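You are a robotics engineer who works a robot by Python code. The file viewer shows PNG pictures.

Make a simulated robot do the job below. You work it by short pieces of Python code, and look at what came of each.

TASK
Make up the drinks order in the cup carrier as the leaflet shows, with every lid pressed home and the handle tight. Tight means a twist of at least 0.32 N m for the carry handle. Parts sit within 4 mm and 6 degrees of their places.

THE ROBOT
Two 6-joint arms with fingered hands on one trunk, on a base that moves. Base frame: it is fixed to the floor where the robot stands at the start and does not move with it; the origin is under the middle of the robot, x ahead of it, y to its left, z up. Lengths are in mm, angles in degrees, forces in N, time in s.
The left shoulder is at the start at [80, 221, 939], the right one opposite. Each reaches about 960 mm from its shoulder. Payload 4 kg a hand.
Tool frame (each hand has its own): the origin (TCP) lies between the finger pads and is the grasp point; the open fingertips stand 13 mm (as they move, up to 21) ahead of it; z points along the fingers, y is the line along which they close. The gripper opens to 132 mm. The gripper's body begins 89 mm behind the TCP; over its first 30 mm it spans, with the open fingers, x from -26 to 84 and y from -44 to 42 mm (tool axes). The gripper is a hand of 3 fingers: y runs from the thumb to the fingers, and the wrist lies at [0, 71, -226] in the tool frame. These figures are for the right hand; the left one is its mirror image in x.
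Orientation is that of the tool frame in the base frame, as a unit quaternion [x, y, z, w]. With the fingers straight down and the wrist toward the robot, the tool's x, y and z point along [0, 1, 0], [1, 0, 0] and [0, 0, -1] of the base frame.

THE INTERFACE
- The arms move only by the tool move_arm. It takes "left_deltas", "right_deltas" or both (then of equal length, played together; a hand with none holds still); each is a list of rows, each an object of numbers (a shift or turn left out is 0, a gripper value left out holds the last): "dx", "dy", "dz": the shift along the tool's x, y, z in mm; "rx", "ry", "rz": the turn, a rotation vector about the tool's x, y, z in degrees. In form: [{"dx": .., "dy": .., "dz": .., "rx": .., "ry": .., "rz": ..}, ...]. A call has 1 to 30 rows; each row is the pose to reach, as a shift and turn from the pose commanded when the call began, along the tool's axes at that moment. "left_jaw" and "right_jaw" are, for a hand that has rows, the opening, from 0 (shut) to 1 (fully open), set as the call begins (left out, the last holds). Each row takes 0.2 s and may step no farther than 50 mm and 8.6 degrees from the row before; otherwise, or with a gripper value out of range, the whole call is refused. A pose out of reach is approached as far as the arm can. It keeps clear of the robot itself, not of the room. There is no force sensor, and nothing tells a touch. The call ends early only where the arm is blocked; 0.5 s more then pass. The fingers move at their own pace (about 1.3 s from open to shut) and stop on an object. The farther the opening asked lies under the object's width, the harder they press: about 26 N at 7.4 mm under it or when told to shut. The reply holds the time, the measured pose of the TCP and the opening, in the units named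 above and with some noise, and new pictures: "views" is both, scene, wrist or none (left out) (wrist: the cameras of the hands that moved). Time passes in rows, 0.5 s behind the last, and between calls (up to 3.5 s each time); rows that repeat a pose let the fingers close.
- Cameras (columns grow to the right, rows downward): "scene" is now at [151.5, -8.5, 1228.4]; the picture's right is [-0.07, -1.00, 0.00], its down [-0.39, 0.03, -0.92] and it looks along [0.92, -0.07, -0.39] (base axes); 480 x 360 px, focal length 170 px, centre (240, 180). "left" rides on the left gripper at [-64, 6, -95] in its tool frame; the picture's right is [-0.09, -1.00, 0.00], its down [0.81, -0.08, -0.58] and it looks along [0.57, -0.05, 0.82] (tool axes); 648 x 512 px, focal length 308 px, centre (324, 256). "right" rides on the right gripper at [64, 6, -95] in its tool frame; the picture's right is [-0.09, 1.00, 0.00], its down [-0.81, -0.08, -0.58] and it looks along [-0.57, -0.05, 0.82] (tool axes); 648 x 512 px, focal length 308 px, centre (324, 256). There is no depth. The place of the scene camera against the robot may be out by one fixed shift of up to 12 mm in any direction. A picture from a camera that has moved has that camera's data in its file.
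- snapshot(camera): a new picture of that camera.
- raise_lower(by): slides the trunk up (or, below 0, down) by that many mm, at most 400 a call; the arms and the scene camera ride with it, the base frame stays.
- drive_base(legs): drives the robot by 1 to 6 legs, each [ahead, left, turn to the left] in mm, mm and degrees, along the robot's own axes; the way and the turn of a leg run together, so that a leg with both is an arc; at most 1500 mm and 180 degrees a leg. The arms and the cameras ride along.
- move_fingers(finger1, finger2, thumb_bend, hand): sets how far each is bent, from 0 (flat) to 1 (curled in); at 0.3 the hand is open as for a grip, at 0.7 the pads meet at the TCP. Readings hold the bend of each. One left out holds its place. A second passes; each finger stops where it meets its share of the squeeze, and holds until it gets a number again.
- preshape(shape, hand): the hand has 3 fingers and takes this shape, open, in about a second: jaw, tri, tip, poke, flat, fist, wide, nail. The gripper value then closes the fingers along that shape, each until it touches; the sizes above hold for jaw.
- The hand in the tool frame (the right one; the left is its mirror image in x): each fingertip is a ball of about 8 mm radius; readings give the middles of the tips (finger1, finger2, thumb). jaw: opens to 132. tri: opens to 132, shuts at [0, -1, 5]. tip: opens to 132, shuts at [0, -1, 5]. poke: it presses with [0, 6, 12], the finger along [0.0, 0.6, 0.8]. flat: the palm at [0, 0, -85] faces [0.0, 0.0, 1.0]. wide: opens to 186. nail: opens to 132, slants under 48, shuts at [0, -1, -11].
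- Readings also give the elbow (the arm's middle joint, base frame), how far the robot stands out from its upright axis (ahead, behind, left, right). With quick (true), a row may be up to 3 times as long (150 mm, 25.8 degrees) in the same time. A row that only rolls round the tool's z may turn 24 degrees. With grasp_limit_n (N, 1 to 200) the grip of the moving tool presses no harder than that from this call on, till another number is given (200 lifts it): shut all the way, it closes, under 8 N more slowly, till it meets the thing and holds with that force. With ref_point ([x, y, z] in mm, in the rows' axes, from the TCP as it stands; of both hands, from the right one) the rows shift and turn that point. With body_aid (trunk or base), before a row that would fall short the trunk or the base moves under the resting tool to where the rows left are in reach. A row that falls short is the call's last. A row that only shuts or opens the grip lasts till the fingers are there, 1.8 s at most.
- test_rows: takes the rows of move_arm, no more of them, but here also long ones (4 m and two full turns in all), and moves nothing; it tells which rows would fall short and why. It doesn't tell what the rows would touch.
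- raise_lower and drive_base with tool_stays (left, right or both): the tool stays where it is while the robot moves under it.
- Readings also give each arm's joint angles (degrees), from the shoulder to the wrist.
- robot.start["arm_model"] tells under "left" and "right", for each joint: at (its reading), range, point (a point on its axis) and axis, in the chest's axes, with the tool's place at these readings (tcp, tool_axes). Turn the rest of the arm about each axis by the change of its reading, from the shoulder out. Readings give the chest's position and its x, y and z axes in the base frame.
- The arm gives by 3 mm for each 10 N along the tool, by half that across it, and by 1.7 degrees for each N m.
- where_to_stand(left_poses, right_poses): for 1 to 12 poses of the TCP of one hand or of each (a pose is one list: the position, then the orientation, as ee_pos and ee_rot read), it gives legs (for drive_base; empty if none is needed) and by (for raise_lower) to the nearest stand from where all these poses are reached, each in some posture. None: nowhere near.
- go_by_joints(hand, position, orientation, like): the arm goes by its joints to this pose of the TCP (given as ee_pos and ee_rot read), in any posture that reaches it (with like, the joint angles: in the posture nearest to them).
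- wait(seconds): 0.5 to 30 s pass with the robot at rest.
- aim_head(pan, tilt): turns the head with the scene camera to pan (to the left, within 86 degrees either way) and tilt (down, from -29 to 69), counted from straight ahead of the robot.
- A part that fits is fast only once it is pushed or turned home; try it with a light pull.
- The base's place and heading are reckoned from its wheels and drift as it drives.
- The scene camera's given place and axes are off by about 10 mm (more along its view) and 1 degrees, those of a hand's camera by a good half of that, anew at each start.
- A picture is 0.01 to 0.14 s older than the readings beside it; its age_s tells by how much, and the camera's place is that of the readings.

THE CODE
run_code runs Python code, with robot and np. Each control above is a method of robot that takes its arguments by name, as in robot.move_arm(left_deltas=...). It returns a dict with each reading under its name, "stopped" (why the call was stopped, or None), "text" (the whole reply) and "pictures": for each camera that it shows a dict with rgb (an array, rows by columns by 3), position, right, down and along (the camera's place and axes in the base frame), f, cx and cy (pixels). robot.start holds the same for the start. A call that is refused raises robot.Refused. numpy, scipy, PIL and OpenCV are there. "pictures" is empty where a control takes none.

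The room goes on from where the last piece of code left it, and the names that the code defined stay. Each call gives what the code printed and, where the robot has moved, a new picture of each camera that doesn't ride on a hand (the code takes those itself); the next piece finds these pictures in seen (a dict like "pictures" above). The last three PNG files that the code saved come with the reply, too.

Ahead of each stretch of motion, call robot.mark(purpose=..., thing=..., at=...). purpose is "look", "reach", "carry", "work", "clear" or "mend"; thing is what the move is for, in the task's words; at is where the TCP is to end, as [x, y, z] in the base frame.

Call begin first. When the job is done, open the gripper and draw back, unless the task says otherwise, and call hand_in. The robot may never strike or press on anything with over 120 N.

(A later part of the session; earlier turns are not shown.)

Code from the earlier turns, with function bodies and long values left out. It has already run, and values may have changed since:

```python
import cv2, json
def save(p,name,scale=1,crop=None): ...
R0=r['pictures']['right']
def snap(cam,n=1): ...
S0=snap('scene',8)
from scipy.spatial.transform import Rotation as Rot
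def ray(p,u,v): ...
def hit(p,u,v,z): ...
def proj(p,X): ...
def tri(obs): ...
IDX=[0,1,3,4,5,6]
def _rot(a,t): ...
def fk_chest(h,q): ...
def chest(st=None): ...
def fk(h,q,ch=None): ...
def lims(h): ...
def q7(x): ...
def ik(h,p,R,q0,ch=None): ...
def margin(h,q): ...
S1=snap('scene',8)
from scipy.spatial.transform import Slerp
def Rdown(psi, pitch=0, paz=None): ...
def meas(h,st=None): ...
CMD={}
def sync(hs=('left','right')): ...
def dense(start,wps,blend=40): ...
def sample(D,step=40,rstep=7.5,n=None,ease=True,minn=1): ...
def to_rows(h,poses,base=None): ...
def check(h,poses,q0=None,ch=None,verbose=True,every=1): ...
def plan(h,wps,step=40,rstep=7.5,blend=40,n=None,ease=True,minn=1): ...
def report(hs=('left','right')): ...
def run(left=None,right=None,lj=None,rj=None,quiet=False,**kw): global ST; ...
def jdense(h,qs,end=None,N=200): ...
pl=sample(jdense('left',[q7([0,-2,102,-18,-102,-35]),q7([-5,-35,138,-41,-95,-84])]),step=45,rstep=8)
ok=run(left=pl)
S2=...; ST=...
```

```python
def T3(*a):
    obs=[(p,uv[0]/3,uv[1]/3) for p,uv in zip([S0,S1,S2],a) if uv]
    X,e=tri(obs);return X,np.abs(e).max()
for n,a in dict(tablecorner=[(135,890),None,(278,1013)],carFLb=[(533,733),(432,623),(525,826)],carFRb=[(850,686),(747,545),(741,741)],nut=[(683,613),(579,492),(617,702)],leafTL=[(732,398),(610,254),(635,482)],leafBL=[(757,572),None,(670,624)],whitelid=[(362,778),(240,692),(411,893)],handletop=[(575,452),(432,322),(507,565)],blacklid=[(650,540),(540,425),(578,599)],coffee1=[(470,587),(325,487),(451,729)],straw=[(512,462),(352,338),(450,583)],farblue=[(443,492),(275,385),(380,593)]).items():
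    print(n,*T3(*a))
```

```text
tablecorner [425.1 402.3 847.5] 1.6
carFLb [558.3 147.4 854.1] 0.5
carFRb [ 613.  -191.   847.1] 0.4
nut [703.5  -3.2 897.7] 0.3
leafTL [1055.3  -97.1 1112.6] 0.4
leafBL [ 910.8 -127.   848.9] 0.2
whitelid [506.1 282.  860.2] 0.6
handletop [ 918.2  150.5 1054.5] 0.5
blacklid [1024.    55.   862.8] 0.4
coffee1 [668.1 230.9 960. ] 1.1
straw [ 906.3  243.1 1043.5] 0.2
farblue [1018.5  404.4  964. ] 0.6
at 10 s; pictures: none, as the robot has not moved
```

```python
Rl=Rdown(98,27,8);pL=np.array([800,-310,1085.])
qa,e=ik('right',pL,Rl,q7([0,50,50,40,-60,90]));print(qa,e)
qa2,e=ik('right',pL,Rl,q7([0,50,50,-40,-60,-90]));print(qa2,e)
qb,e=ik('right',pL,Rl,q7([0,50,50,140,60,90]));print(qb,e)
qb2,e=ik('right',pL,Rl,q7([0,50,50,-140,60,-90]));print(qb2,e)
q0=np.array(ST['right_joint angles'])
for qq in [qa,qa2,qb,qb2]:
    print(qq)
    for t in np.linspace(0,1,9):
        p,R,pts=fk('right',q0+(qq-q0)*t);a=CMD['right'][0];d=(pL-a)/np.linalg.norm(pL-a)
        print('  ',p,R[:,2].round(2),'dev',np.linalg.norm(np.cross(p-a,d)).round(),'wr',pts[4])
```

```text
[  3.1  49.    0.   75.8 145.7  90.5  77.6] 4.860647273165676e-10
[   3.1   49.     0.    75.8  -34.3  -90.5 -102.4] 2.0392587768386193e-08
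[  3.1  49.    0.   75.8 145.7  90.5  77.6] 1.998346904607078e-08
[  20.    46.2    0.    74.1 -164.    77.7   60.6] 140.35722471696852
[  3.1  49.    0.   75.8 145.7  90.5  77.6]
   [ 268.2 -205.2 1387.3] [ 0.  0. -1.] dev 1.0 wr [ 338.7 -205.2 1613. ]
   [ 287.3 -275.5 1406.1] [-0.2 -0.3 -0.9] dev 74.0 wr [ 393.8 -206.5 1605.6]
   [ 338.1 -341.4 1426.4] [-0.2 -0.5 -0.8] dev 145.0 wr [ 449.3 -209.3 1587.9]
   [ 418.4 -393.9 1432.6] [-0.1 -0.7 -0.7] dev 203.0 wr [ 503.3 -213.7 1559.9]
   [ 517.8 -425.9 1412.1] [ 0.  -0.7 -0.7] dev 234.0 wr [ 553.9 -219.6 1522. ]
   [ 619.9 -432.5 1359.6] [ 0.2 -0.7 -0.7] dev 227.0 wr [ 599.3 -226.9 1474.5]
   [ 707.9 -412.9 1279. ] [ 0.4 -0.5 -0.8] dev 180.0 wr [ 637.8 -235.4 1418.6]
   [ 769.5 -369.8 1182.2] [ 0.4 -0.3 -0.9] dev 100.0 wr [ 668.1 -244.6 1355.3]
   [ 800. -310. 1085.] [ 0.5  0.1 -0.9] dev 0.0 wr [ 688.7 -254.2 1286. ]
[   3.1   49.     0.    75.8  -34.3  -90.5 -102.4]
   [ 268.2 -205.2 1387.3] [ 0.  0. -1.] dev 1.0 wr [ 338.7 -205.2 1613. ]
   [ 206.  -172.6 1466. ] [-0.6  0.2 -0.8] dev 40.0 wr [ 393.8 -206.5 1605.6]
   [ 224.1 -137.5 1591.2] [-0.9  0.4 -0.3] dev 160.0 wr [ 449.3 -209.3 1587.9]
   [ 341.9 -115.7 1702.3] [-0.7  0.6  0.3] dev 317.0 wr [ 503.3 -213.7 1559.9]
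   [ 532.6 -121.2 1735.9] [-0.2  0.7  0.7] dev 443.0 wr [ 553.9 -219.6 1521.9]
   [ 731.3 -158.  1658.2] [0.5 0.6 0.7] dev 473.0 wr [ 599.3 -226.9 1474.5]
   [ 864.4 -216.2 1483.5] [0.9 0.4 0.2] dev 384.0 wr [ 637.9 -235.4 1418.6]
   [ 886.  -274.7 1268.6] [ 0.9  0.2 -0.4] dev 205.0 wr [ 668.1 -244.6 1355.2]
   [ 800. -310. 1085.] [ 0.5  0.1 -0.9] dev 0.0 wr [ 688.7 -254.1 1286. ]
[  3.1  49.    0.   75.8 145.7  90.5  77.6]
   [ 268.2 -205.2 1387.3] [ 0.  0. -1.] dev 1.0 wr [ 338.7 -205.2 1613. ]
   [ 287.3 -275.5 1406.1] [-0.2 -0.3 -0.9] dev 74.0 wr [ 393.8 -206.5 1605.6]
   [ 338.1 -341.4 1426.4] [-0.2 -0.5 -0.8] dev 145.0 wr [ 449.3 -209.3 1587.9]
   [ 418.4 -393.9 1432.6] [-0.1 -0.7 -0.7] dev 203.0 wr [ 503.3 -213.7 1559.9]
   [ 517.8 -425.9 1412.1] [ 0.  -0.7 -0.7] dev 234.0 wr [ 553.9 -219.6 1522. ]
   [ 619.9 -432.5 1359.6] [ 0.2 -0.7 -0.7] dev 227.0 wr [ 599.3 -226.9 1474.5]
   [ 707.9 -412.9 1279. ] [ 0.4 -0.5 -0.8] dev 180.0 wr [ 637.8 -235.4 1418.6]
   [ 769.5 -369.8 1182.2] [ 0.4 -0.3 -0.9] dev 100.0 wr [ 668.1 -244.6 1355.3]
   [ 800. -310. 1085.] [ 0.5  0.1 -0.9] dev 0.0 wr [ 688.7 -254.2 1286. ]
[  20.    46.2    0.    74.1 -164.    77.7   60.6]
   [ 268.2 -205.2 1387.3] [ 0.  0. -1.] dev 1.0 wr [ 338.7 -205.2 1613. ]
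   [ 276.4 -164.9 1407.6] [-0.3  0.1 -1. ] dev 43.0 wr [ 397.1 -218.  1603.9]
   [ 315.6 -122.  1430.5] [-0.5  0.3 -0.8] dev 104.0 wr [ 454.8 -236.7 1583.3]
   [ 389.2  -88.3 1443.5] [-0.6  0.5 -0.7] dev 167.0 wr [ 509.3 -261.1 1551.3]
   [ 490.6  -76.7 1433.1] [-0.5  0.7 -0.5] dev 215.0 wr [ 558.1 -290.4 1508.3]
   [ 603.   -96.5 1389.3] [-0.3  0.9 -0.4] dev 228.0 wr [ 598.7 -323.6 1455. ]
   [ 704.1 -150.5 1310. ] [ 0.   0.9 -0.3] dev 193.0 wr [ 629.2 -359.1 1392.6]
   [ 772.5 -233.6 1202.7] [ 0.3  0.8 -0.5] dev 108.0 wr [ 648.  -395.  1322.6]
   [ 794.8 -334.2 1082.3] [ 0.4  0.7 -0.6] dev 25.0 wr [ 654.1 -429.4 1246.7]
at 10 s; pictures: none, as the robot has not moved
```

```python
from scipy.optimize import minimize
from scipy.interpolate import PchipInterpolator
pL=np.array([790,-310,1095.])
qa2,e=ik('right',pL,Rl,qa2)
def cost(x):
    v=q7([x[0],x[1],x[2],x[3],0,x[4]])
    Q=np.array([q0,v,qa2]);L=np.r_[0,np.cumsum(np.abs(np.diff(Q,axis=0)).max(1))]
    f=PchipInterpolator(L/L[-1],Q);c=0;last=None
    for t in np.linspace(0,1,25):
        p,R,pts=fk('right',f(t))
        if last is not None: c+=np.hypot(np.linalg.norm(p-last[0])/45,np.degrees(Rot.from_matrix(last[1].T@R).magnitude())/8)
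        c+=max(0,1090-p[2])*.05+max(0,p[0]-850)*.05+max(0,p[1]+120)*.02
        last=(p,R)
    return c
best=None
for x0 in [[0,55,70,-60,-120],[0,55,70,-100,-80],[0,55,70,-30,-150]]:
    s=minimize(cost,x0,method='L-BFGS-B',bounds=[(-30,30),(20,110),(20,140),(-150,150),(-160,160)],options=dict(eps=.1,maxiter=30));print(s.x,s.fun)
    if best is None or s.fun<best.fun: best=s
x=best.x;via=q7([x[0],x[1],x[2],x[3],0,x[4]])
plR=sample(jdense('right',[via,qa2],end=(pL,Rl)),step=48,rstep=8.3)
check('right',plR)
if len(plR)<=30: print(robot.test_rows(right_deltas=to_rows('right',plR))['text'])
```

```text
[  21.7   40.9   83.2  -36.3 -102.4] 48.68099723488719
[ 11.3  20.  121.5 -31.5 -56.9] 45.02902837463977
[ 11.2  20.  122.7 -31.1 -68.2] 44.86031362073752
0 [ 265.7 -202.1 1383.4] q [ -3.1  74.5 128.7  -3.1 113.3   0.3] err 0.0 elb [ 450.3 -200.8 1275. ] wr [ 350.2 -206.1 1604.2]
1 [ 255.5 -196.7 1379.7] q [ -2.3  71.4 128.7  -4.4 109.8  -2.3] err 0.0 elb [ 446.5 -206.2 1254.9] wr [ 364.6 -209.4 1589.1]
2 [ 244.7 -189.6 1378.6] q [ -1.3  67.8 128.6  -5.9 105.7  -5.2] err 0.0 elb [ 440.8 -212.4 1232.1] wr [ 380.2 -213.7 1570.8]
3 [ 235.7 -181.6 1380.6] q [ -0.4  64.3 128.5  -7.4 101.6  -8.2] err 0.0 elb [ 433.7 -218.2 1210.2] wr [ 394.3 -218.4 1552.1]
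4 [ 229.2 -173.1 1385.4] q [  0.5  60.9 128.4  -8.8  97.4 -11.1] err 0.0 elb [ 425.5 -223.6 1189.4] wr [ 406.9 -223.4 1533. ]
5 [ 225.5 -164.3 1392.7] q [  1.3  57.6 128.3 -10.3  93.2 -14. ] err 0.0 elb [ 416.2 -228.6 1169.7] wr [ 418.2 -228.6 1513.8]
6 [ 225.  -155.5 1402. ] q [  2.2  54.4 128.2 -11.7  88.9 -17. ] err 0.0 elb [ 406.1 -233.2 1151. ] wr [ 428.  -234.  1494.5]
7 [ 228.  -147.  1412.8] q [  3.   51.2 128.1 -13.2  84.6 -19.9] err 0.0 elb [ 395.3 -237.3 1133.6] wr [ 436.5 -239.4 1475.2]
8 [ 234.7 -139.1 1424.4] q [  3.8  48.2 127.9 -14.6  80.3 -22.8] err 0.0 elb [ 383.9 -240.8 1117.3] wr [ 443.8 -244.8 1456.1]
9 [ 245.  -132.1 1436.5] q [  4.5  45.3 127.8 -15.9  75.9 -25.7] err 0.0 elb [ 372.1 -243.9 1102.1] wr [ 449.9 -250.1 1437.3]
10 [ 259.  -126.3 1448.3] q [  5.3  42.6 127.6 -17.3  71.4 -28.6] err 0.0 elb [ 360.  -246.6 1088.1] wr [ 454.9 -255.3 1418.8]
11 [ 276.4 -122.  1459.5] q [  6.   39.9 127.4 -18.6  66.9 -31.4] err 0.0 elb [ 347.8 -248.7 1075.2] wr [ 459.  -260.3 1400.7]
12 [ 297.2 -119.4 1469.4] q [  6.6  37.3 127.2 -19.9  62.3 -34.3] err 0.0 elb [ 335.5 -250.4 1063.5] wr [ 462.1 -265.1 1383.1]
13 [ 320.8 -118.7 1477.8] q [  7.2  34.9 126.9 -21.2  57.6 -37.2] err 0.0 elb [ 323.5 -251.8 1052.8] wr [ 464.5 -269.7 1366.2]
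14 [ 347.  -120.1 1484.1] q [  7.8  32.6 126.6 -22.4  52.8 -40.1] err 0.0 elb [ 311.6 -252.7 1043.2] wr [ 466.2 -274.  1349.9]
15 [ 375.3 -123.6 1488. ] q [  8.4  30.5 126.3 -23.6  48.  -43. ] err 0.0 elb [ 300.2 -253.3 1034.6] wr [ 467.4 -278.  1334.4]
16 [ 405.3 -129.4 1489.4] q [  8.9  28.5 126.  -24.7  43.  -45.9] err 0.0 elb [ 289.3 -253.6 1027. ] wr [ 468.1 -281.7 1319.8]
17 [ 436.4 -137.5 1487.9] q [  9.4  26.6 125.7 -25.8  37.9 -48.8] err 0.0 elb [ 279.1 -253.7 1020.4] wr [ 468.5 -285.1 1306. ]
18 [ 468.  -147.9 1483.6] q [  9.8  25.  125.3 -26.8  32.7 -51.7] err 0.0 elb [ 269.7 -253.7 1014.7] wr [ 468.7 -288.1 1293.3]
19 [ 499.8 -160.4 1476.5] q [ 10.2  23.5 124.9 -27.7  27.3 -54.7] err 0.0 elb [ 261.3 -253.4 1009.8] wr [ 469.  -290.8 1281.7]
20 [ 531.2 -174.9 1466.6] q [ 10.5  22.3 124.4 -28.6  21.7 -57.7] err 0.0 elb [ 254.1 -253.1 1005.9] wr [ 469.3 -293.2 1271.4]
21 [ 561.8 -191.2 1454.1] q [ 10.8  21.3 123.9 -29.3  16.  -60.7] err 0.0 elb [ 248.2 -252.8 1002.8] wr [ 470.  -295.1 1262.5]
22 [ 591.1 -209.  1439.3] q [ 11.   20.6 123.4 -29.9   9.9 -63.9] err 0.0 elb [ 243.9 -252.6 1000.7] wr [ 471.1 -296.7 1255.3]
23 [ 618.8 -227.9 1422.6] q [ 11.1  20.2 122.8 -29.7   3.6 -67.7] err 0.0 elb [ 241.6 -252.4  999.5] wr [ 473.  -297.8 1250.1]
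24 [ 644.9 -247.4 1404.3] q [ 11.1  20.1 122.1 -32.5  -3.1 -68.5] err 0.0 elb [ 241.4 -252.4  999.4] wr [ 476.  -298.5 1247. ]
25 [ 670.4 -266.5 1381.9] q [ 11.   20.4 120.9 -32.   -9.7 -72.4] err 0.0 elb [ 242.8 -252.5 1000.1] wr [ 481.3 -299.  1243.8]
26 [ 694.8 -284.7 1355.6] q [ 10.9  20.9 119.4 -32.2 -16.3 -75.5] err 0.0 elb [ 245.7 -252.7 1001.6] wr [ 488.8 -299.5 1240.5]
27 [ 717.5 -301.5 1326.2] q [ 10.7  21.6 117.4 -32.5 -22.7 -78.3] err 0.0 elb [ 250.  -252.9 1003.8] wr [ 498.4 -299.7 1237.2]
28 [ 737.8 -316.5 1294.6] q [ 10.4  22.6 115.  -32.8 -29.1 -81.1] err 0.0 elb [ 255.8 -253.  1006.8] wr [ 509.8 -299.7 1234.2]
29 [ 755.5 -329.2 1261.6] q [ 10.   23.8 112.3 -33.  -35.5 -83.8] err 0.0 elb [ 263.1 -253.2 1010.8] wr [ 522.9 -299.2 1231.8]
30 [ 770.3 -339.4 1228.3] q [  9.6  25.4 109.4 -33.3 -41.9 -86.4] err 0.0 elb [ 271.9 -253.2 1015.9] wr [ 537.5 -298.2 1230.1]
31 [ 782.  -346.8 1195.8] q [  9.1  27.2 106.1 -33.5 -48.3 -88.9] err 0.0 elb [ 282.2 -253.1 1022.3] wr [ 553.4 -296.4 1229.7]
32 [ 790.6 -351.1 1165.3] q [  8.5  29.3 102.6 -33.7 -54.8 -91.4] err 0.0 elb [ 294.2 -252.7 1030.3] wr [ 570.7 -293.9 1230.9]
33 [ 796.2 -352.1 1138.1] q [  7.8  31.9  98.7 -33.9 -61.4 -93.8] err 0.0 elb [ 307.7 -251.8 1040.1] wr [ 589.2 -290.2 1234.2]
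34 [ 798.9 -349.4 1115.5] q [  6.9  34.8  94.6 -34.  -68.2 -96.2] err 0.0 elb [ 322.9 -250.4 1052.2] wr [ 608.8 -285.2 1240.6]
35 [ 799.  -342.8 1099. ] q [  6.   38.2  90.3 -34.2 -75.2 -98.5] err 0.0 elb [ 339.8 -248.1 1067.3] wr [ 629.4 -278.5 1250.7]
36 [ 796.7 -331.9 1090.5] q [   4.9   42.1   85.6  -34.3  -82.5 -100.9] err 0.0 elb [ 358.4 -244.7 1086.1] wr [ 650.7 -269.7 1265.8]
37 [ 792.8 -318.6 1091.1] q [   3.8   46.1   81.3  -34.3  -89.  -102.8] err 0.0 elb [ 375.3 -240.5 1105.8] wr [ 669.1 -260.2 1284. ]
38 [ 790. -310. 1095.] q [   3.2   48.4   79.   -34.3  -92.6 -103.9] err 0.0 elb [ 384.6 -237.8 1118. ] wr [ 678.7 -254.1 1296. ]
right rows 39 worst err 0.0 min margin 1.7
at 10 s; pictures: none, as the robot has not moved
```

```python
via1=q7([2,58,103,-18,80,-25]);via=q7([9,30,108,-31,0,-68])
plR=sample(jdense('right',[via1,via,qa2],end=(pL,Rl)),step=48,rstep=8.3)
check('right',plR,every=2)
sub=plR[::-1][::2][::-1]
print(robot.test_rows(right_deltas=to_rows('right',sub))['text'])
```

```text
0 [ 269.2 -201.4 1390.1] q [ -3.3  75.4 127.3  -3.2 113.7   0.4] err 0.0 elb [ 451.1 -199.5 1280.8] wr [ 353.8 -204.9 1610.9]
2 [ 266.3 -187.1 1409.7] q [ -2.3  72.2 121.5  -6.2 108.1  -4.2] err 0.0 elb [ 447.7 -206.  1260.2] wr [ 403.1 -207.7 1601.5]
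4 [ 275.  -170.2 1436.1] q [ -1.3  68.8 115.2  -9.4 102.   -9.2] err 0.0 elb [ 442.6 -212.8 1238.4] wr [ 455.9 -212.4 1582.3]
6 [ 296.5 -152.8 1463.8] q [ -0.2  65.3 109.4 -12.5  95.5 -14.3] err 0.0 elb [ 436.  -219.5 1216.7] wr [ 504.8 -219.2 1553.8]
8 [ 329.1 -136.  1489.2] q [  0.9  61.7 104.6 -15.5  88.3 -19.7] err 0.0 elb [ 427.5 -226.1 1194.2] wr [ 545.1 -227.8 1517.6]
10 [ 364.7 -121.2 1510.9] q [  2.   57.6 102.5 -18.3  79.3 -25.8] err 0.0 elb [ 416.2 -232.6 1169.8] wr [ 567.7 -238.  1478.7]
12 [ 403.8 -111.8 1526.8] q [  3.3  52.9 102.8 -20.7  69.1 -32.2] err 0.0 elb [ 401.1 -239.  1143. ] wr [ 575.5 -248.9 1439.5]
14 [ 453.  -110.7 1532.8] q [  4.5  48.1 103.4 -23.   58.7 -38.4] err 0.0 elb [ 383.  -244.7 1116.4] wr [ 578.4 -260.1 1399.2]
16 [ 508.5 -118.6 1527.6] q [  5.7  43.2 104.3 -25.   48.2 -44.3] err 0.0 elb [ 362.6 -249.2 1091.3] wr [ 576.6 -270.7 1359.9]
18 [ 566.2 -135.8 1510.9] q [  6.9  38.6 105.4 -26.8  37.3 -50.2] err 0.0 elb [ 341.2 -252.3 1069.1] wr [ 571.1 -280.1 1323.7]
20 [ 622.4 -161.5 1484. ] q [  7.9  34.5 106.4 -28.4  25.9 -56.1] err 0.0 elb [ 321.  -254.2 1051. ] wr [ 563.4 -287.8 1293. ]
22 [ 674.4 -194.3 1449.9] q [  8.6  31.4 107.3 -29.6  13.6 -62.1] err 0.0 elb [ 305.  -255.  1038.3] wr [ 555.9 -293.1 1270.7]
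24 [ 721.  -231.3 1414.4] q [   8.9   30.1  107.7 -120.3   -0.1   21.2] err 0.0 elb [ 298.  -255.1 1033.2] wr [ 552.2 -295.2 1261.7]
26 [ 762.6 -268.1 1371.7] q [  8.9  30.4 106.9 -32.1 -14.2 -74.1] err 0.0 elb [ 299.3 -255.  1034.2] wr [ 556.  -295.  1259.9]
28 [ 795.7 -300.4 1314.4] q [  8.5  31.2 104.5 -32.6 -27.9 -80.1] err 0.0 elb [ 303.9 -254.5 1037.5] wr [ 566.6 -293.9 1256.2]
30 [ 816.9 -324.7 1249.9] q [  8.   32.8 100.9 -33.2 -41.3 -85.6] err 0.0 elb [ 312.3 -253.4 1043.8] wr [ 582.9 -291.5 1252.9]
32 [ 824.9 -338.7 1186.5] q [  7.2  35.2  96.2 -33.7 -54.7 -90.8] err 0.0 elb [ 325.  -251.7 1054.2] wr [ 603.9 -286.9 1252.7]
34 [ 820.2 -340.2 1133.2] q [  6.1  38.8  90.6 -34.  -68.4 -95.9] err 0.0 elb [ 342.8 -248.7 1070.3] wr [ 629.3 -279.  1258.6]
36 [ 804.7 -327.3 1100.1] q [   4.5   43.9   83.9  -34.3  -82.7 -100.7] err 0.0 elb [ 366.3 -243.3 1095. ] wr [ 658.4 -266.3 1275.5]
38 [ 790. -310. 1095.] q [   3.2   48.4   79.   -34.3  -92.6 -103.9] err 0.0 elb [ 384.6 -237.8 1118. ] wr [ 678.7 -254.1 1296. ]
right rows 39 worst err 0.0 min margin 1.3
right hand would fall short: row 13, 14 (row 13: joint 5 at its end (1 is at the shoulder); short by 57.0 mm and 276.0 degrees; another posture of the arm reaches the last pose; with body_aid the robot looks for a place from which the rows are in reach)
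right fingertips at the last pose, as now bent (base frame): [[770.0, -240.0, 1086.0], [791.0, -237.0, 1097.0], [801.0, -386.0, 1092.0]]
at 10 s; pictures: scene
```

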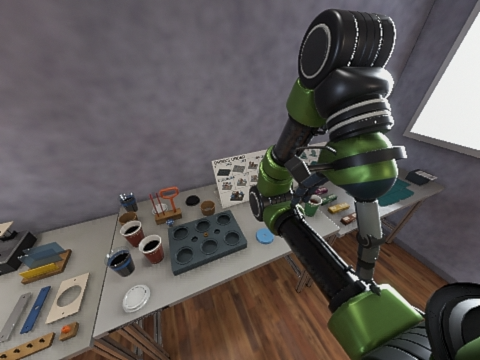

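```python
q=np.array(ST['right_joint angles']);qs=[]
for p,R in plR:
    q,e=ik('right',p,R,q);qs.append(q)
def jdev(h,qa,qb):
    a=fk(h,qa)[0];b=fk(h,qb)[0];P=np.array([fk(h,qa+(qb-qa)*t)[0] for t in np.linspace(0,1,30)])
    d=(b-a)/np.linalg.norm(b-a);return np.linalg.norm(np.cross(P-a,d),axis=1).max(),P[:,2].min(),P[:,0].max()
for k in range(10,21): print(k,qs[k][IDX],np.round(jdev('right',qs[k],qa2)))
```

```text
10 [  2.   57.6 102.5 -18.3  79.3 -25.8] [ 334. 1095.  894.]
11 [  2.6  55.3 102.6 -19.5  74.2 -29.1] [ 317. 1095.  893.]
12 [  3.3  52.9 102.8 -20.7  69.1 -32.2] [ 300. 1095.  892.]
13 [  3.9  50.5 103.1 -21.9  63.9 -35.3] [ 282. 1095.  890.]
14 [  4.5  48.1 103.4 -23.   58.7 -38.4] [ 264. 1095.  888.]
15 [  5.1  45.6 103.9 -24.   53.5 -41.4] [ 246. 1095.  887.]
16 [  5.7  43.2 104.3 -25.   48.2 -44.3] [ 228. 1095.  884.]
17 [  6.3  40.8 104.8 -25.9  42.8 -47.3] [ 210. 1095.  881.]
18 [  6.9  38.6 105.4 -26.8  37.3 -50.2] [ 193. 1095.  879.]
19 [  7.4  36.4 105.9 -27.6  31.7 -53.1] [ 175. 1095.  876.]
20 [  7.9  34.5 106.4 -28.4  25.9 -56.1] [ 159. 1095.  872.]
at 10 s; pictures: none, as the robot has not moved
```

```python
robot.mark(purpose='look',thing='the leaflet',at=list(map(float,pL)))
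pl1=sample(jdense('right',[via1,qs[19]]),step=48,rstep=8.3)
print(len(pl1),robot.test_rows(right_deltas=to_rows('right',pl1))['text'])
ok=run(right=pl1)
if ok:
    ST=robot.go_by_joints(hand='right',position=list(map(float,pL)),orientation=list(map(float,Rot.from_matrix(Rl).as_quat())),like=list(map(float,qa2)))
    print(ST['stopped']);CMD['right']=(pL,Rl);report()
    R1=snap('right',4);save(R1,'r.png',2.4)
    S3=snap('scene',8);save(S3,'s.png',3)
```

```text
21 every row is in reach
right fingertips at the last pose, as now bent (base frame): [[592.0, -99.0, 1442.0], [569.0, -101.0, 1447.0], [613.0, -191.0, 1559.0]]
right pos [ 597.9 -147.8 1499.3] d [ 0.2 -0.8  1.6] rot d [ 0.  -0.1 -0. ] w 131.9 q [  7.5  36.6 106.  -27.8  31.6 -52.9]
None
left pos [287.6 277.4 826.6] d [-0.3  0.   0.2] rot d [0. 0. 0.] w 132.0 q [ -5.5 -34.9 137.7 -41.2 -95.2 -83.3]
right pos [ 791.4 -310.  1094.2] d [ 1.4  0.  -0.8] rot d [0.  0.1 0.1] w 131.9 q [   3.2   48.2   79.8  -34.2  -93.1 -104.2]
at 19 s; pictures: scene, r.png, s.png
```

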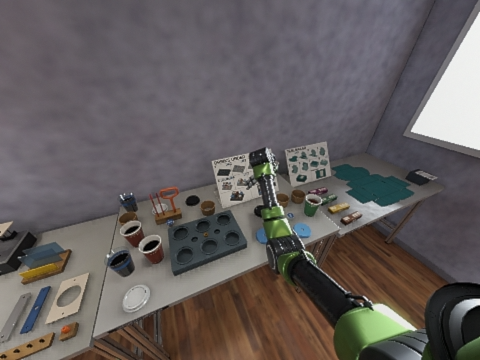

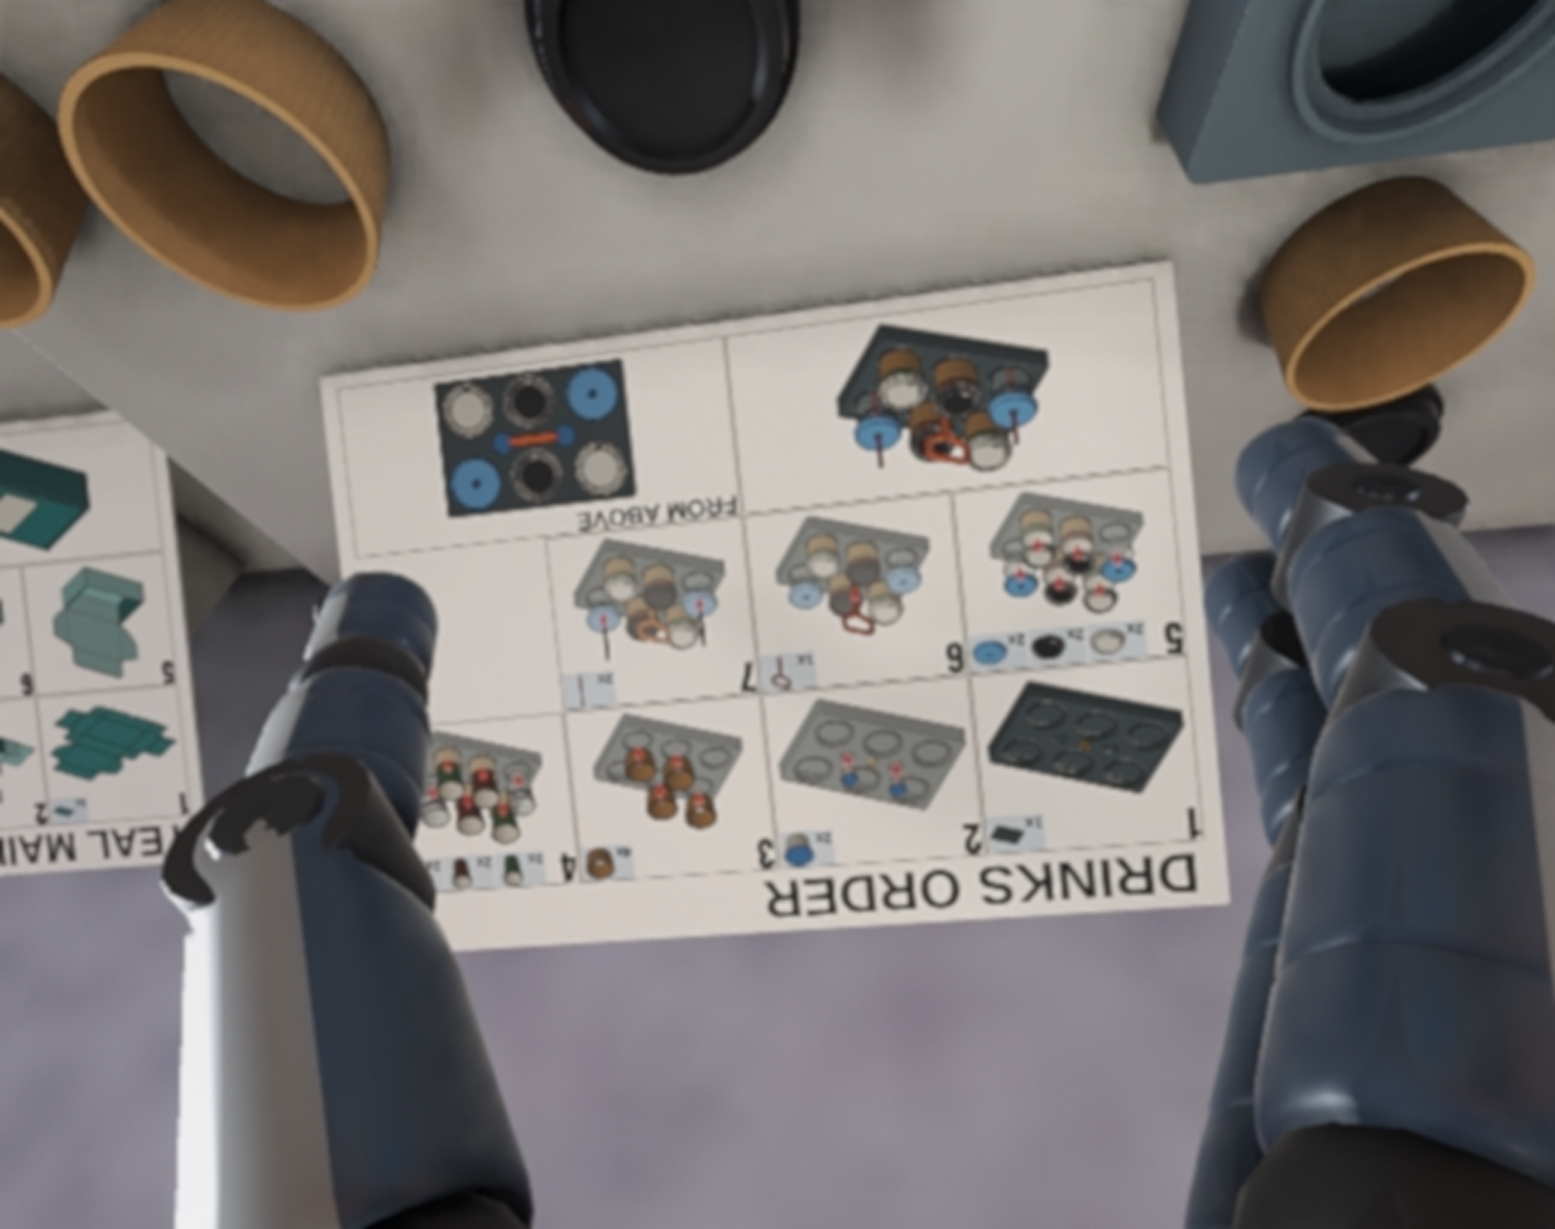

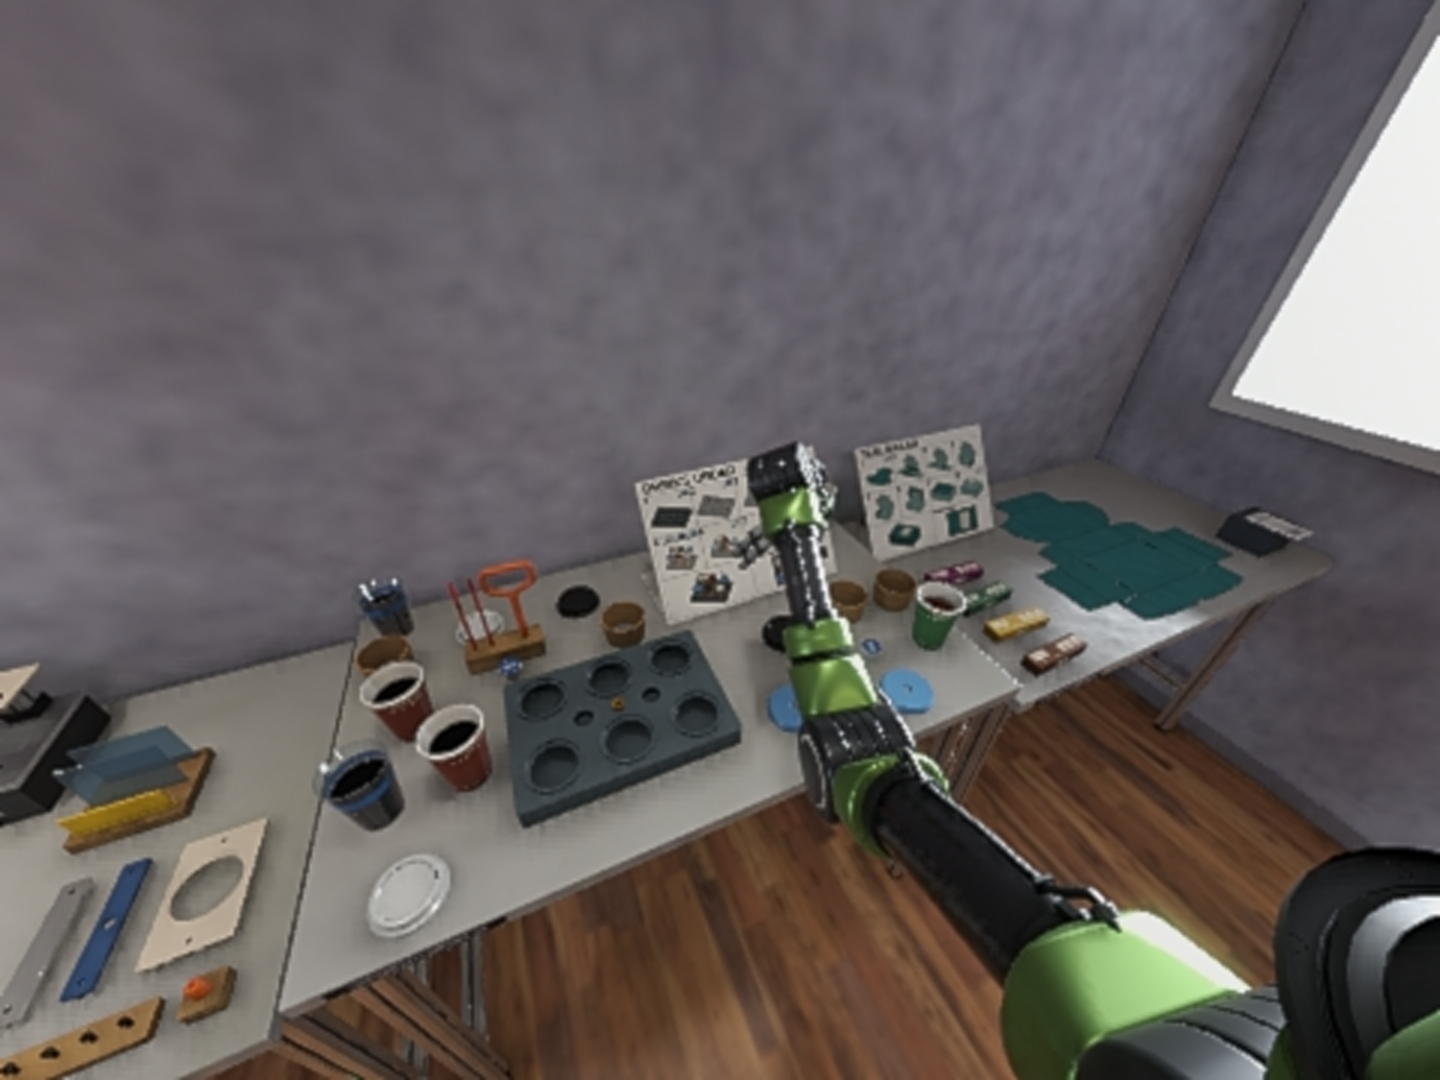

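```python
R1=snap('right',12)
src=np.float32([[1229,905],[392,954],[320,376],[1172,261]])/2.4
dst=np.float32([[0,0],[1900,0],[1900,1400],[0,1400]])
H=cv2.getPerspectiveTransform(src,dst)
W=cv2.warpPerspective(R1['rgb'],H,(1900,1400),flags=cv2.INTER_CUBIC)
W=cv2.addWeighted(W,1.8,cv2.GaussianBlur(W,(0,0),5),-0.8,0)
save(W,'a.png',0.85)
save(S3,'b.png',10,(230,170,350,260))
```

```text
at 19 s; pictures: a.png, b.png
```

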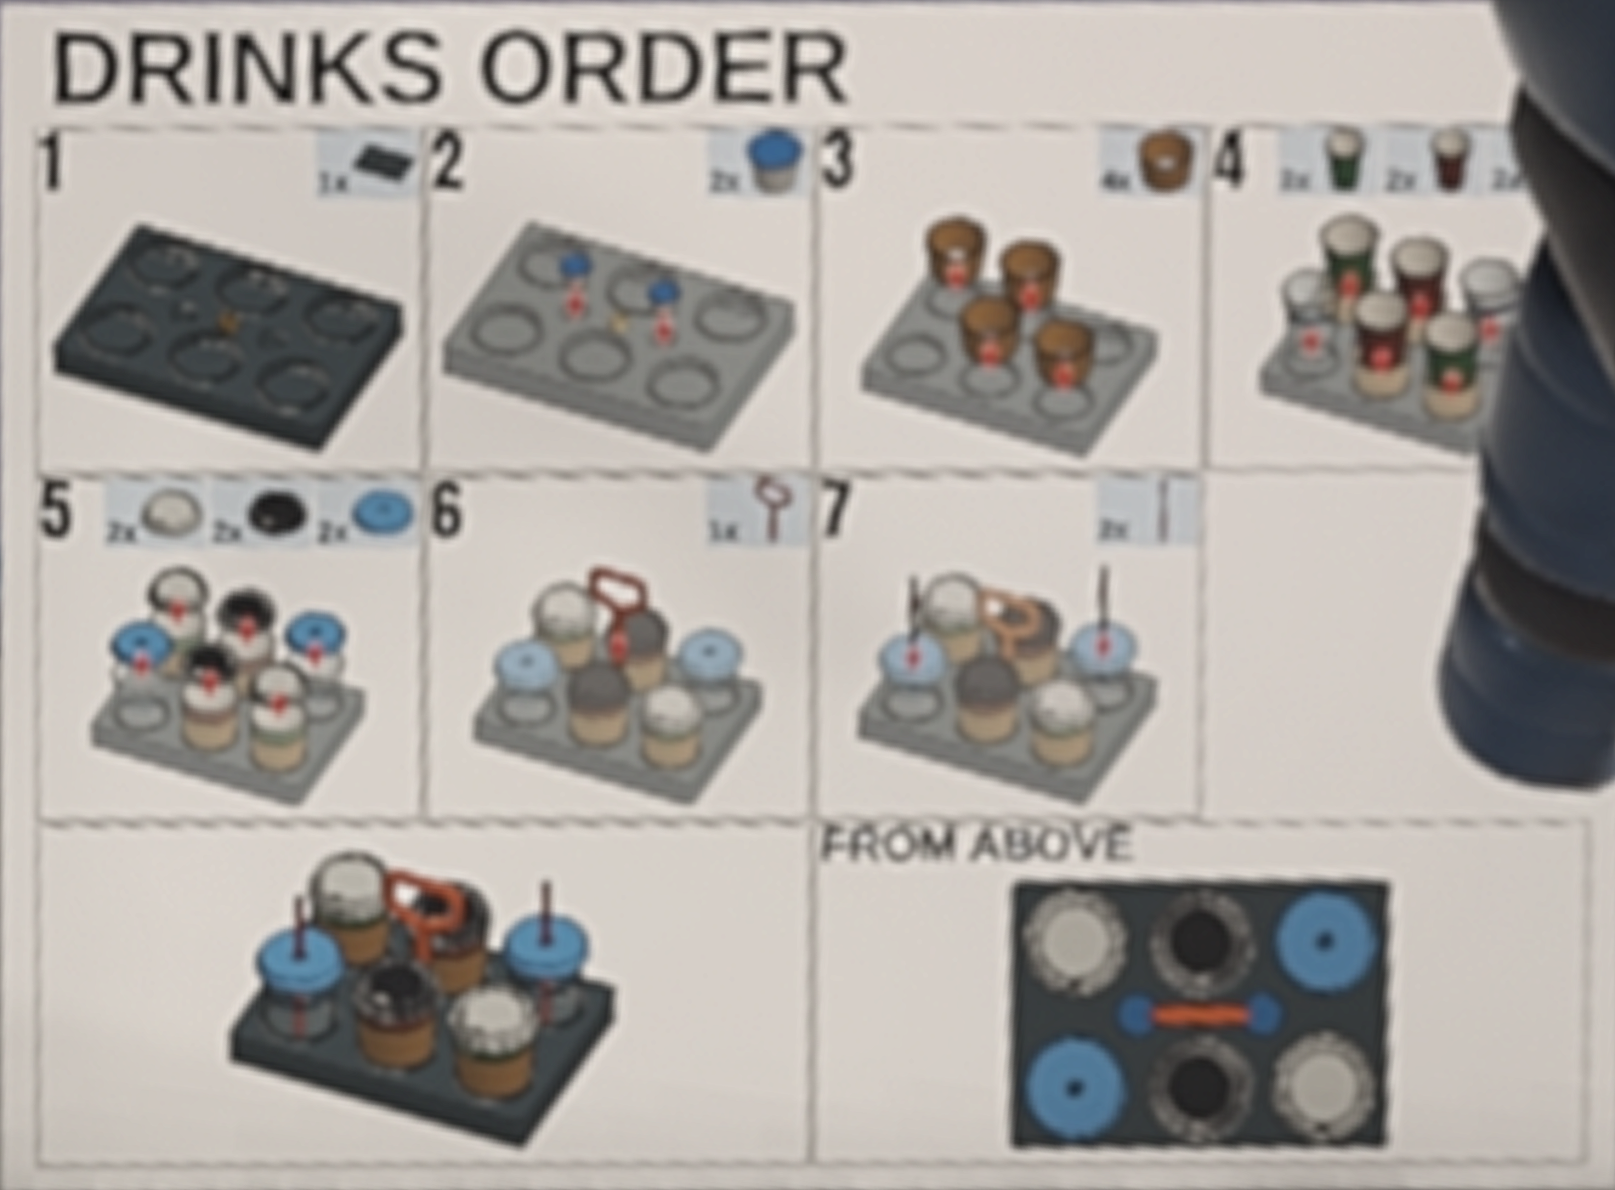

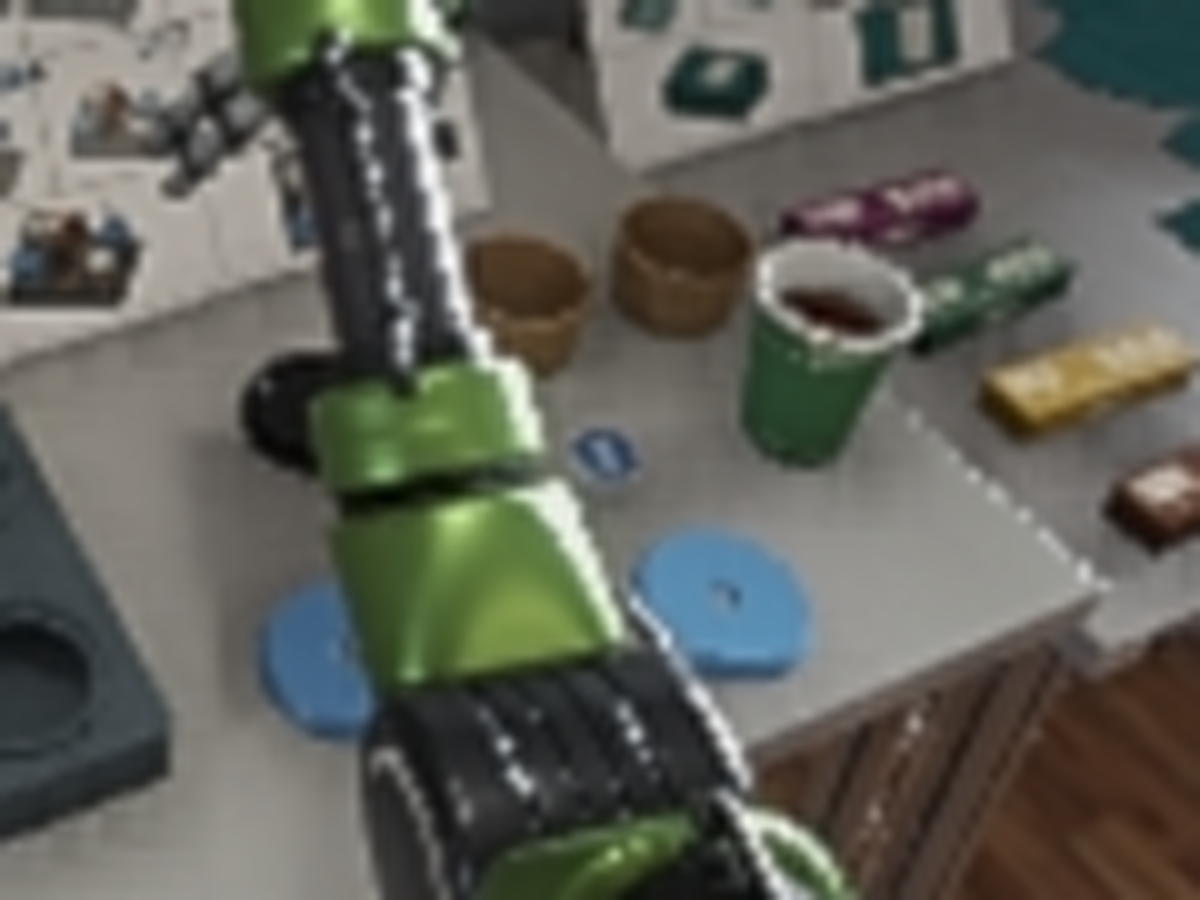

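```python
def H3(u,v,z,p=None): return hit(p or S3,u/3,v/3,z)
O=dict(creamL=H3(511,665,878),creamR=H3(871,646,878),slvL=H3(385,652,897),slvM=H3(623,613,897),slvR1=H3(845,592,897),slvR2=H3(894,580,897),
 redA=H3(451,729,960),redB=H3(393,682,960),clrA=H3(352,768,962),clrB=H3(380,593,962),grnA=H3(941,599,960),
 wlA=H3(411,893,862),wlB=H3(479,625,862),blA=H3(578,599,862),blB=H3(784,632,862),buA=H3(795,707,858),buB=H3(906,690,858),
 handle=H3(507,565,1054),st1=H3(450,583,1043),st2=H3(470,579,1043),
 hFL=H3(553,765,890),hFM=H3(628,738,890),hFR=H3(696,713,890),hBL=H3(541,699,890),hBM=H3(609,677,890),hBR=H3(671,658,890),wellL=H3(584,717,890),wellR=H3(652,694,890),
 tabR=H3(1018,688,850),tabL=H3(278,1013,850))
for k,v in O.items(): print(k,v)
for z in [150,200,250,300]: print(z,[hit(R0,*uv,z) for uv in [(312,40),(290,95),(170,110),(112,65)]])
for z in [300,500,700]: print(z,[hit(R0,*uv,z) for uv in [(178,55),(165,0),(0,68)]])
```

```text
creamL [851.6 176.9 878. ]
creamR [ 722.7 -484.6  878. ]
slvL [925.3 397.  897. ]
slvM [916.3 -36.5 897. ]
slvR1 [ 859.6 -495.2  897. ]
slvR2 [ 868.2 -615.9  897. ]
redA [668.6 229.3 960. ]
redB [782.9 330.6 960. ]
clrA [637.2 346.9 962. ]
clrB [1020.4  405.8  962. ]
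grnA [ 730.1 -619.5  960. ]
wlA [505.8 280.2 862. ]
wlB [995.4 251.5 862. ]
blA [1024.4   52.8  862. ]
blB [ 815.2 -344.1  862. ]
buA [ 644.6 -299.5  858. ]
buB [ 626.8 -505.5  858. ]
handle [ 918.9  148.4 1054. ]
st1 [ 906.9  242.4 1043. ]
st2 [ 909.5  210.8 1043. ]
hFL [620.5 100.4 890. ]
hFM [636.8 -13.3 890. ]
hFR [ 654.1 -126.5  890. ]
hBL [748.9 119.9 890. ]
hBM [766.4   5.  890. ]
hBR [ 781.3 -108.5  890. ]
wellL [693.9  51.5 890. ]
wellR [710.6 -62.5 890. ]
tabR [ 583.1 -710.1  850. ]
tabL [422.4 401.9 850. ]
150 [array([ 246.5, -142. ,  150. ]), array([ 173.4, -257.7,  150. ]), array([-164.4, -264.4,  150. ]), array([-273.3, -147.6,  150. ])]
200 [array([ 248.1, -142. ,  200. ]), array([ 178.9, -251.5,  200. ]), array([-140.7, -257.8,  200. ]), array([-243.7, -147.3,  200. ])]
250 [array([ 249.8, -142.1,  250. ]), array([ 184.5, -245.4,  250. ]), array([-117. , -251.3,  250. ]), array([-214.2, -147. ,  250. ])]
300 [array([ 251.5, -142.1,  300. ]), array([ 190.1, -239.2,  300. ]), array([ -93.3, -244.7,  300. ]), array([-184.6, -146.8,  300. ])]
300 [array([ -35.7, -142.1,  300. ]), array([-28.3, -52.1, 300. ]), array([-430.1, -130. ,  300. ])]
500 [array([  44.4, -142.2,  500. ]), array([ 49.9, -75.2, 500. ]), array([-249.1, -133.2,  500. ])]
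700 [array([ 124.6, -142.3,  700. ]), array([128.2, -98.3, 700. ]), array([ -68.1, -136.4,  700. ])]
at 19 s; pictures: none, as the robot has not moved
```

```python
def chest_at(x,y,hd,z):
    C=_rot(np.array([0,0,1.]),np.radians(hd));return np.array([x,y,z])+C@[2,0,0],C
def aik(h,p,R,ch=None,near=None):
    # closed-form start for posture A (J6<0), refined numerically
    c,C=ch or chest();s=1 if h=='left' else -1
    w=C.T@(p+R@np.array([0,71,-226.])-c)-np.array([76.7,220.8*s,0.4])
    az=np.degrees(np.arctan2(w[1],w[0]));r=np.hypot(w[0],w[1]);d=np.hypot(r,w[2]);a,b=376.9,344.1
    if d>=a+b-.5: return None
    al=np.degrees(np.arccos((a*a+d*d-b*b)/(2*a*d)));ga=180-np.degrees(np.arccos((a*a+b*b-d*d)/(2*a*b)))
    q2=np.degrees(np.arctan2(w[2],r))-al+84;q4=ga+6+6.1
    q=np.array([az*s,q2,0,q4,0,0,0]);_,R0_,_=fk(h,q,(c,C))
    el=np.radians(q2+q4-89.9);A=np.radians(az)
    f=C@np.array([np.cos(el)*np.cos(A),np.cos(el)*np.sin(A),np.sin(el)]);l=C@np.array([-np.sin(A),np.cos(A),0]);B=np.stack([f,l,np.cross(f,l)],1)
    M=B.T@R@R0_.T@B
    import warnings
    with warnings.catch_warnings():
        warnings.simplefilter('ignore');e=Rot.from_matrix(M).as_euler('XYX',degrees=True)
    q[4]=-e[0]*s;q[5]=-e[1];q[6]=-e[2]*s
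    return q
for h in ['left','right']:
    p,R=meas(h);print(aik(h,p,R),ST[h+'_joint angles'])
def psirange(h,p,ch,m=3):
    ok=[];el=[]
    for psi in range(-180,180,10):
        q=aik(h,p,Rdown(psi),ch)
        g=q is not None and margin(h,q)>m and q[3]>22
        ok.append('#' if g else '.')
        if g: el.append(fk(h,q,ch)[2][2][2])
    return ''.join(ok),(round(min(el)) if el else None)
for (x,y,hd,z) in [(310,-35,8.2,1338),(310,-35,8.2,1420),(280,-40,8.2,1380)]:
    ch=chest_at(x,y,hd,z);print(x,y,z)
    for k,v in O.items():
        if k.startswith('tab'):continue
        p=v.copy()
        if k[0]=='h' and k!='handle': p[2]=970
        print('%7s'%k,*psirange('left',p,ch),*psirange('right',p,ch))
```

```text
[ -5.6 -34.4   0.  137.3 -41.4 -95.5 -83.3] [-5.5, -34.9, 0.0, 137.7, -41.2, -95.2, -83.3]
[   3.2   48.4    0.    78.8  -34.3  -92.4 -103.9] [3.2, 48.2, 0.0, 79.8, -34.2, -93.1, -104.2]
310 -35 1338
 creamL .########..................########. 977 ####..##########..............###### 1019
 creamR .................................... None #####....................#######..## 962
   slvL #..##########...............######## 1022 .................................... None
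   slvM #########...............#########..# 1023 ##..########..................###### 993
  slvR1 .................................... None ######...................#######...# 983
  slvR2 .................................... None ######.................########...## 1013
   redA ....##..........................##.. 961 ######..######.....................# 1003
   redB #...#####.......................#### 977 #####..##########...............#### 1086
   clrA #....####.........................## 961 ######...########.................## 1052
   clrB #..########..................####### 1103 .................................... None
   grnA .................................... None ###.....................######...### 988
    wlA ..........#.....................#... 1003 ########..########.................# 985
    wlB ..##########..............########## 1041 .................................... None
    blA #######....................#######.. 1075 ##..########..................###### 1066
    blB #.........................#####.#### 1102 #######....................#######.. 962
    buA #####...............##########.##### 1001 #######....................#######.. 975
    buB .................................... None ###....................#######..#### 961
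 handle .#####........................#####. 1049 ###...######....................#### 1088
    st1 ..#####........................##### 1039 ####..##########..............###### 1121
    st2 ..#####.......................#####. 1040 ####..########.................##### 1105
    hFL .................................... None .####...####........................ 968
    hFM ##..........................####..## 962 ##......##.......................... 962
    hFR ##........................####...### 976 .................................... None
    hBL .####.........................####.. 969 ####...#####......................## 991
    hBM ####........................#####..# 980 ###..#####........................## 974
    hBR ####......................######..## 1002 #...####.........................### 967
  wellL ######.....................######..# 962 ####..#######....................### 962
  wellR #####....................#######..## 966 ###..######.....................#### 961
310 -35 1420
 creamL .##########...............#########. 1053 ####..###########...........######## 1094
 creamR .................................... None ######.................#########.### 1043
   slvL ##.#############.........########### 1095 .................................... None
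   slvM ###########..........############..# 1097 ##..##########..............######## 1066
  slvR1 .................................... None ########...............##########.## 1057
  slvR2 .................................... None #########...........############.### 1085
   redA ..#######.....................###### 1044 ######..########.................### 1070
   redB #..########...................###### 1049 #####..########...................## 1154
   clrA ##..#######.....................#### 1044 #######.############...........##### 1115
   clrB #..#######.....................##### 1172 .................................... None
   grnA .................................... None ####...................#######..#### 1057
    wlA ###.#########.................###### 1078 ########.###########.............### 1062
    wlB ..#######....................####### 1122 .................................... None
    blA ####...........................####. 1165 ##..#####........................### 1154
    blB .................................... None #########................#########.. 1043
    buA ##########......##############.##### 1078 #########.................########.. 1056
    buB .................................... None #####.................#########.#### 1043
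 handle .#######....................#######. 1102 ###..#########.................##### 1139
    st1 ..#######....................####### 1094 ####..#########................##### 1176
    st2 ..#######....................######. 1095 ####..##########.............####### 1159
    hFL ######.....................#######.# 1046 #####...######.....................# 1044
    hFM ####.....................#######..## 1044 ####..######......................## 1044
    hFR ####....................#######..### 1048 ##..######......................#### 1050
    hBL #######.....................######.. 1044 ####..########...................### 1058
    hBM ######....................#######..# 1050 ###..#######....................#### 1047
    hBR ######..................########..## 1068 #...######.....................##### 1044
  wellL #######..................########..# 1044 ####..#########.................#### 1043
  wellR #######................#########..## 1045 ###..########..................##### 1043
280 -40 1380
 creamL .#########................#########. 1023 ####..##########.............####### 1071
 creamR .................................... None ######..................########..## 1004
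   slvL ##.###########.............######### 1076 .................................... None
   slvM ##########............###########..# 1075 ##..#########...............######## 1041
  slvR1 .................................... None ########................#########..# 1027
  slvR2 .................................... None ########.............###########..## 1059
   redA ..######......................###### 1003 #####...#######...................## 1045
   redB #..#######....................###### 1019 #####..#######....................## 1139
   clrA ##..######......................#### 1003 ######..###########.............#### 1093
   clrB #..#####........................#### 1172 .................................... None
   grnA .................................... None ####....................#######..### 1027
    wlA ###.########...................##### 1028 #######..##########..............### 1027
    wlB ..######......................###### 1107 .................................... None
    blA ###.............................###. 1158 ##..####..........................## 1145
    blB ..............................#.#... 1188 #########.................########.. 1005
    buA #######...........############..#### 1045 ########...................########. 1011
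    buB .................................... None #####..................########..### 1003
 handle .#######....................#######. 1089 ###..#########................###### 1130
    st1 ..#######....................####### 1080 ####..#######...................#### 1171
    st2 ..#######....................######. 1080 ####..#########................##### 1152
    hFL #####........................#####.. 1004 #####..######......................# 1008
    hFM ####.......................#####..## 1004 ####..#####.......................## 1003
    hFR ####.....................######..### 1015 ......###........................### 1005
    hBL .######.....................######.. 1010 ####..#######....................### 1032
    hBM ######.....................######..# 1020 ###..######.....................#### 1015
    hBR ######...................#######..## 1042 #...#####......................##### 1008
  wellL #######...................#######..# 1003 ####..########..................#### 1005
  wellR ######..................########..## 1009 ###.########...................##### 1004
at 19 s; pictures: none, as the robot has not moved
```

```python
robot.mark(purpose='reach',thing='the two creamers',at=[835,175,1090])
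ST=robot.raise_lower(by=82);sync()
plL=plan('left',[((390,230,1070),Rdown(-115,22,0)),((550,133,1090),Rdown(-105,8,0))],step=45,blend=90)
plR=plan('right',[((322,-496,1070),Rdown(80))],step=45)
n=max(len(plL),len(plR))
plL=plan('left',[((390,230,1070),Rdown(-115,22,0)),((550,133,1090),Rdown(-105,8,0))],step=45,blend=90,n=n)
plR=plan('right',[((322,-496,1070),Rdown(80))],n=n)
check('left',plL,every=2);check('right',plR,every=2)
print(robot.test_rows(left_deltas=to_rows('left',plL),right_deltas=to_rows('right',plR))['text'])
```

```text
0 [294.5 274.1 920.3] q [ -6.9 -33.9 138.6 -41.9 -96.  -84.8] err 0.0 elb [ -95.1  242.3 1088.9] wr [ 242.8  201.5 1139.3]
2 [325.7 259.7 969.2] q [-11.3 -29.5 143.7 -44.4 -98.2 -93.2] err 0.0 elb [ -67.5  250.6 1076.3] wr [ 253.6  186.6 1182.2]
4 [ 360.9  243.1 1020.8] q [ -14.7  -21.9  147.   -46.6 -100.6 -104. ] err 3.0 elb [ -19.6  247.5 1059.1] wr [ 271.9  170.9 1225.2]
6 [ 406.2  218.9 1059.5] q [ -16.9  -10.1  145.8  -47.9 -105.9 -113.9] err 0.0 elb [  54.4  229.2 1045.5] wr [ 308.6  151.7 1264. ]
8 [ 459.3  188.  1078.5] q [ -18.9    3.5  136.7  -50.4 -112.6 -118.2] err 0.0 elb [ 139.3  201.1 1049.5] wr [ 373.6  120.6 1288.3]
10 [ 514.3  154.7 1085.5] q [ -20.2   14.1  123.8  -51.2 -115.  -116.5] err 10.1 elb [ 202.   176.6 1067.1] wr [ 443.3   87.7 1295.8]
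12 [ 550.  133. 1090.] q [ -20.8   20.4  114.6  -50.9 -115.  -114.3] err 19.3 elb [ 237.2  161.8 1083.4] wr [ 488.    66.5 1298.9]
left rows 13 worst err 19.3 min margin 0.0
0 [ 772.4 -317.3 1172.1] q [   3.9   46.1   83.   -34.3  -94.8 -105.6] err 0.0 elb [ 377.1 -241.  1188.9] wr [ 665.7 -260.6 1375.3]
2 [ 697.7 -347.  1155.1] q [   7.    38.4   96.4  -35.4 -102.8 -111.7] err 0.0 elb [ 342.3 -252.8 1151.4] wr [ 609.5 -285.7 1365.8]
4 [ 616.9 -379.  1136.8] q [  11.2   30.9  108.3  -36.8 -109.4 -118.3] err 0.0 elb [ 302.4 -264.7 1119.4] wr [ 549.5 -313.8 1353.9]
6 [ 536.1 -411.1 1118.5] q [  16.6   23.8  118.1  -38.2 -113.8 -125.1] err 0.0 elb [ 260.  -274.2 1093.9] wr [ 490.1 -343.1 1340.3]
8 [ 455.3 -443.1 1100.2] q [  23.5   16.5  126.3  -38.9 -115.  -131.8] err 2.9 elb [ 212.8 -277.9 1072.8] wr [ 429.6 -372.3 1322.8]
10 [ 374.5 -475.2 1081.9] q [  32.3   10.3  132.   -38.6 -115.  -138.7] err 1.1 elb [ 170.  -276.7 1059.3] wr [ 371.8 -404.6 1306.9]
12 [ 322. -496. 1070.] q [  39.1    6.7  134.3  -37.8 -113.5 -143.3] err 0.0 elb [ 144.7 -272.1 1053.3] wr [ 334.3 -426.3 1295.6]
right rows 13 worst err 3.1 min margin 0.0
left hand would fall short: row 5, 6, 11, 12, 13 (row 5: joint 3 at its end (1 is at the shoulder); short by 21.0 mm and 3.0 degrees; the last pose is in reach with the trunk moved by 50.0 mm; with body_aid the robot looks for a place from which the rows are in reach)
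right hand would fall short: row 9, 10 (row 9: joint 5 at its end (1 is at the shoulder); short by 11.0 mm and 1.0 degrees; another posture of the arm reaches the last pose; with body_aid the robot looks for a place from which the rows are in reach)
left fingertips at the last pose, as now bent (base frame): [[518.0, 63.0, 1082.0], [541.0, 57.0, 1085.0], [568.0, 204.0, 1090.0]]
right fingertips at the last pose, as now bent (base frame): [[322.0, -420.0, 1065.0], [346.0, -424.0, 1065.0], [308.0, -569.0, 1066.0]]
at 21 s; pictures: scene
```

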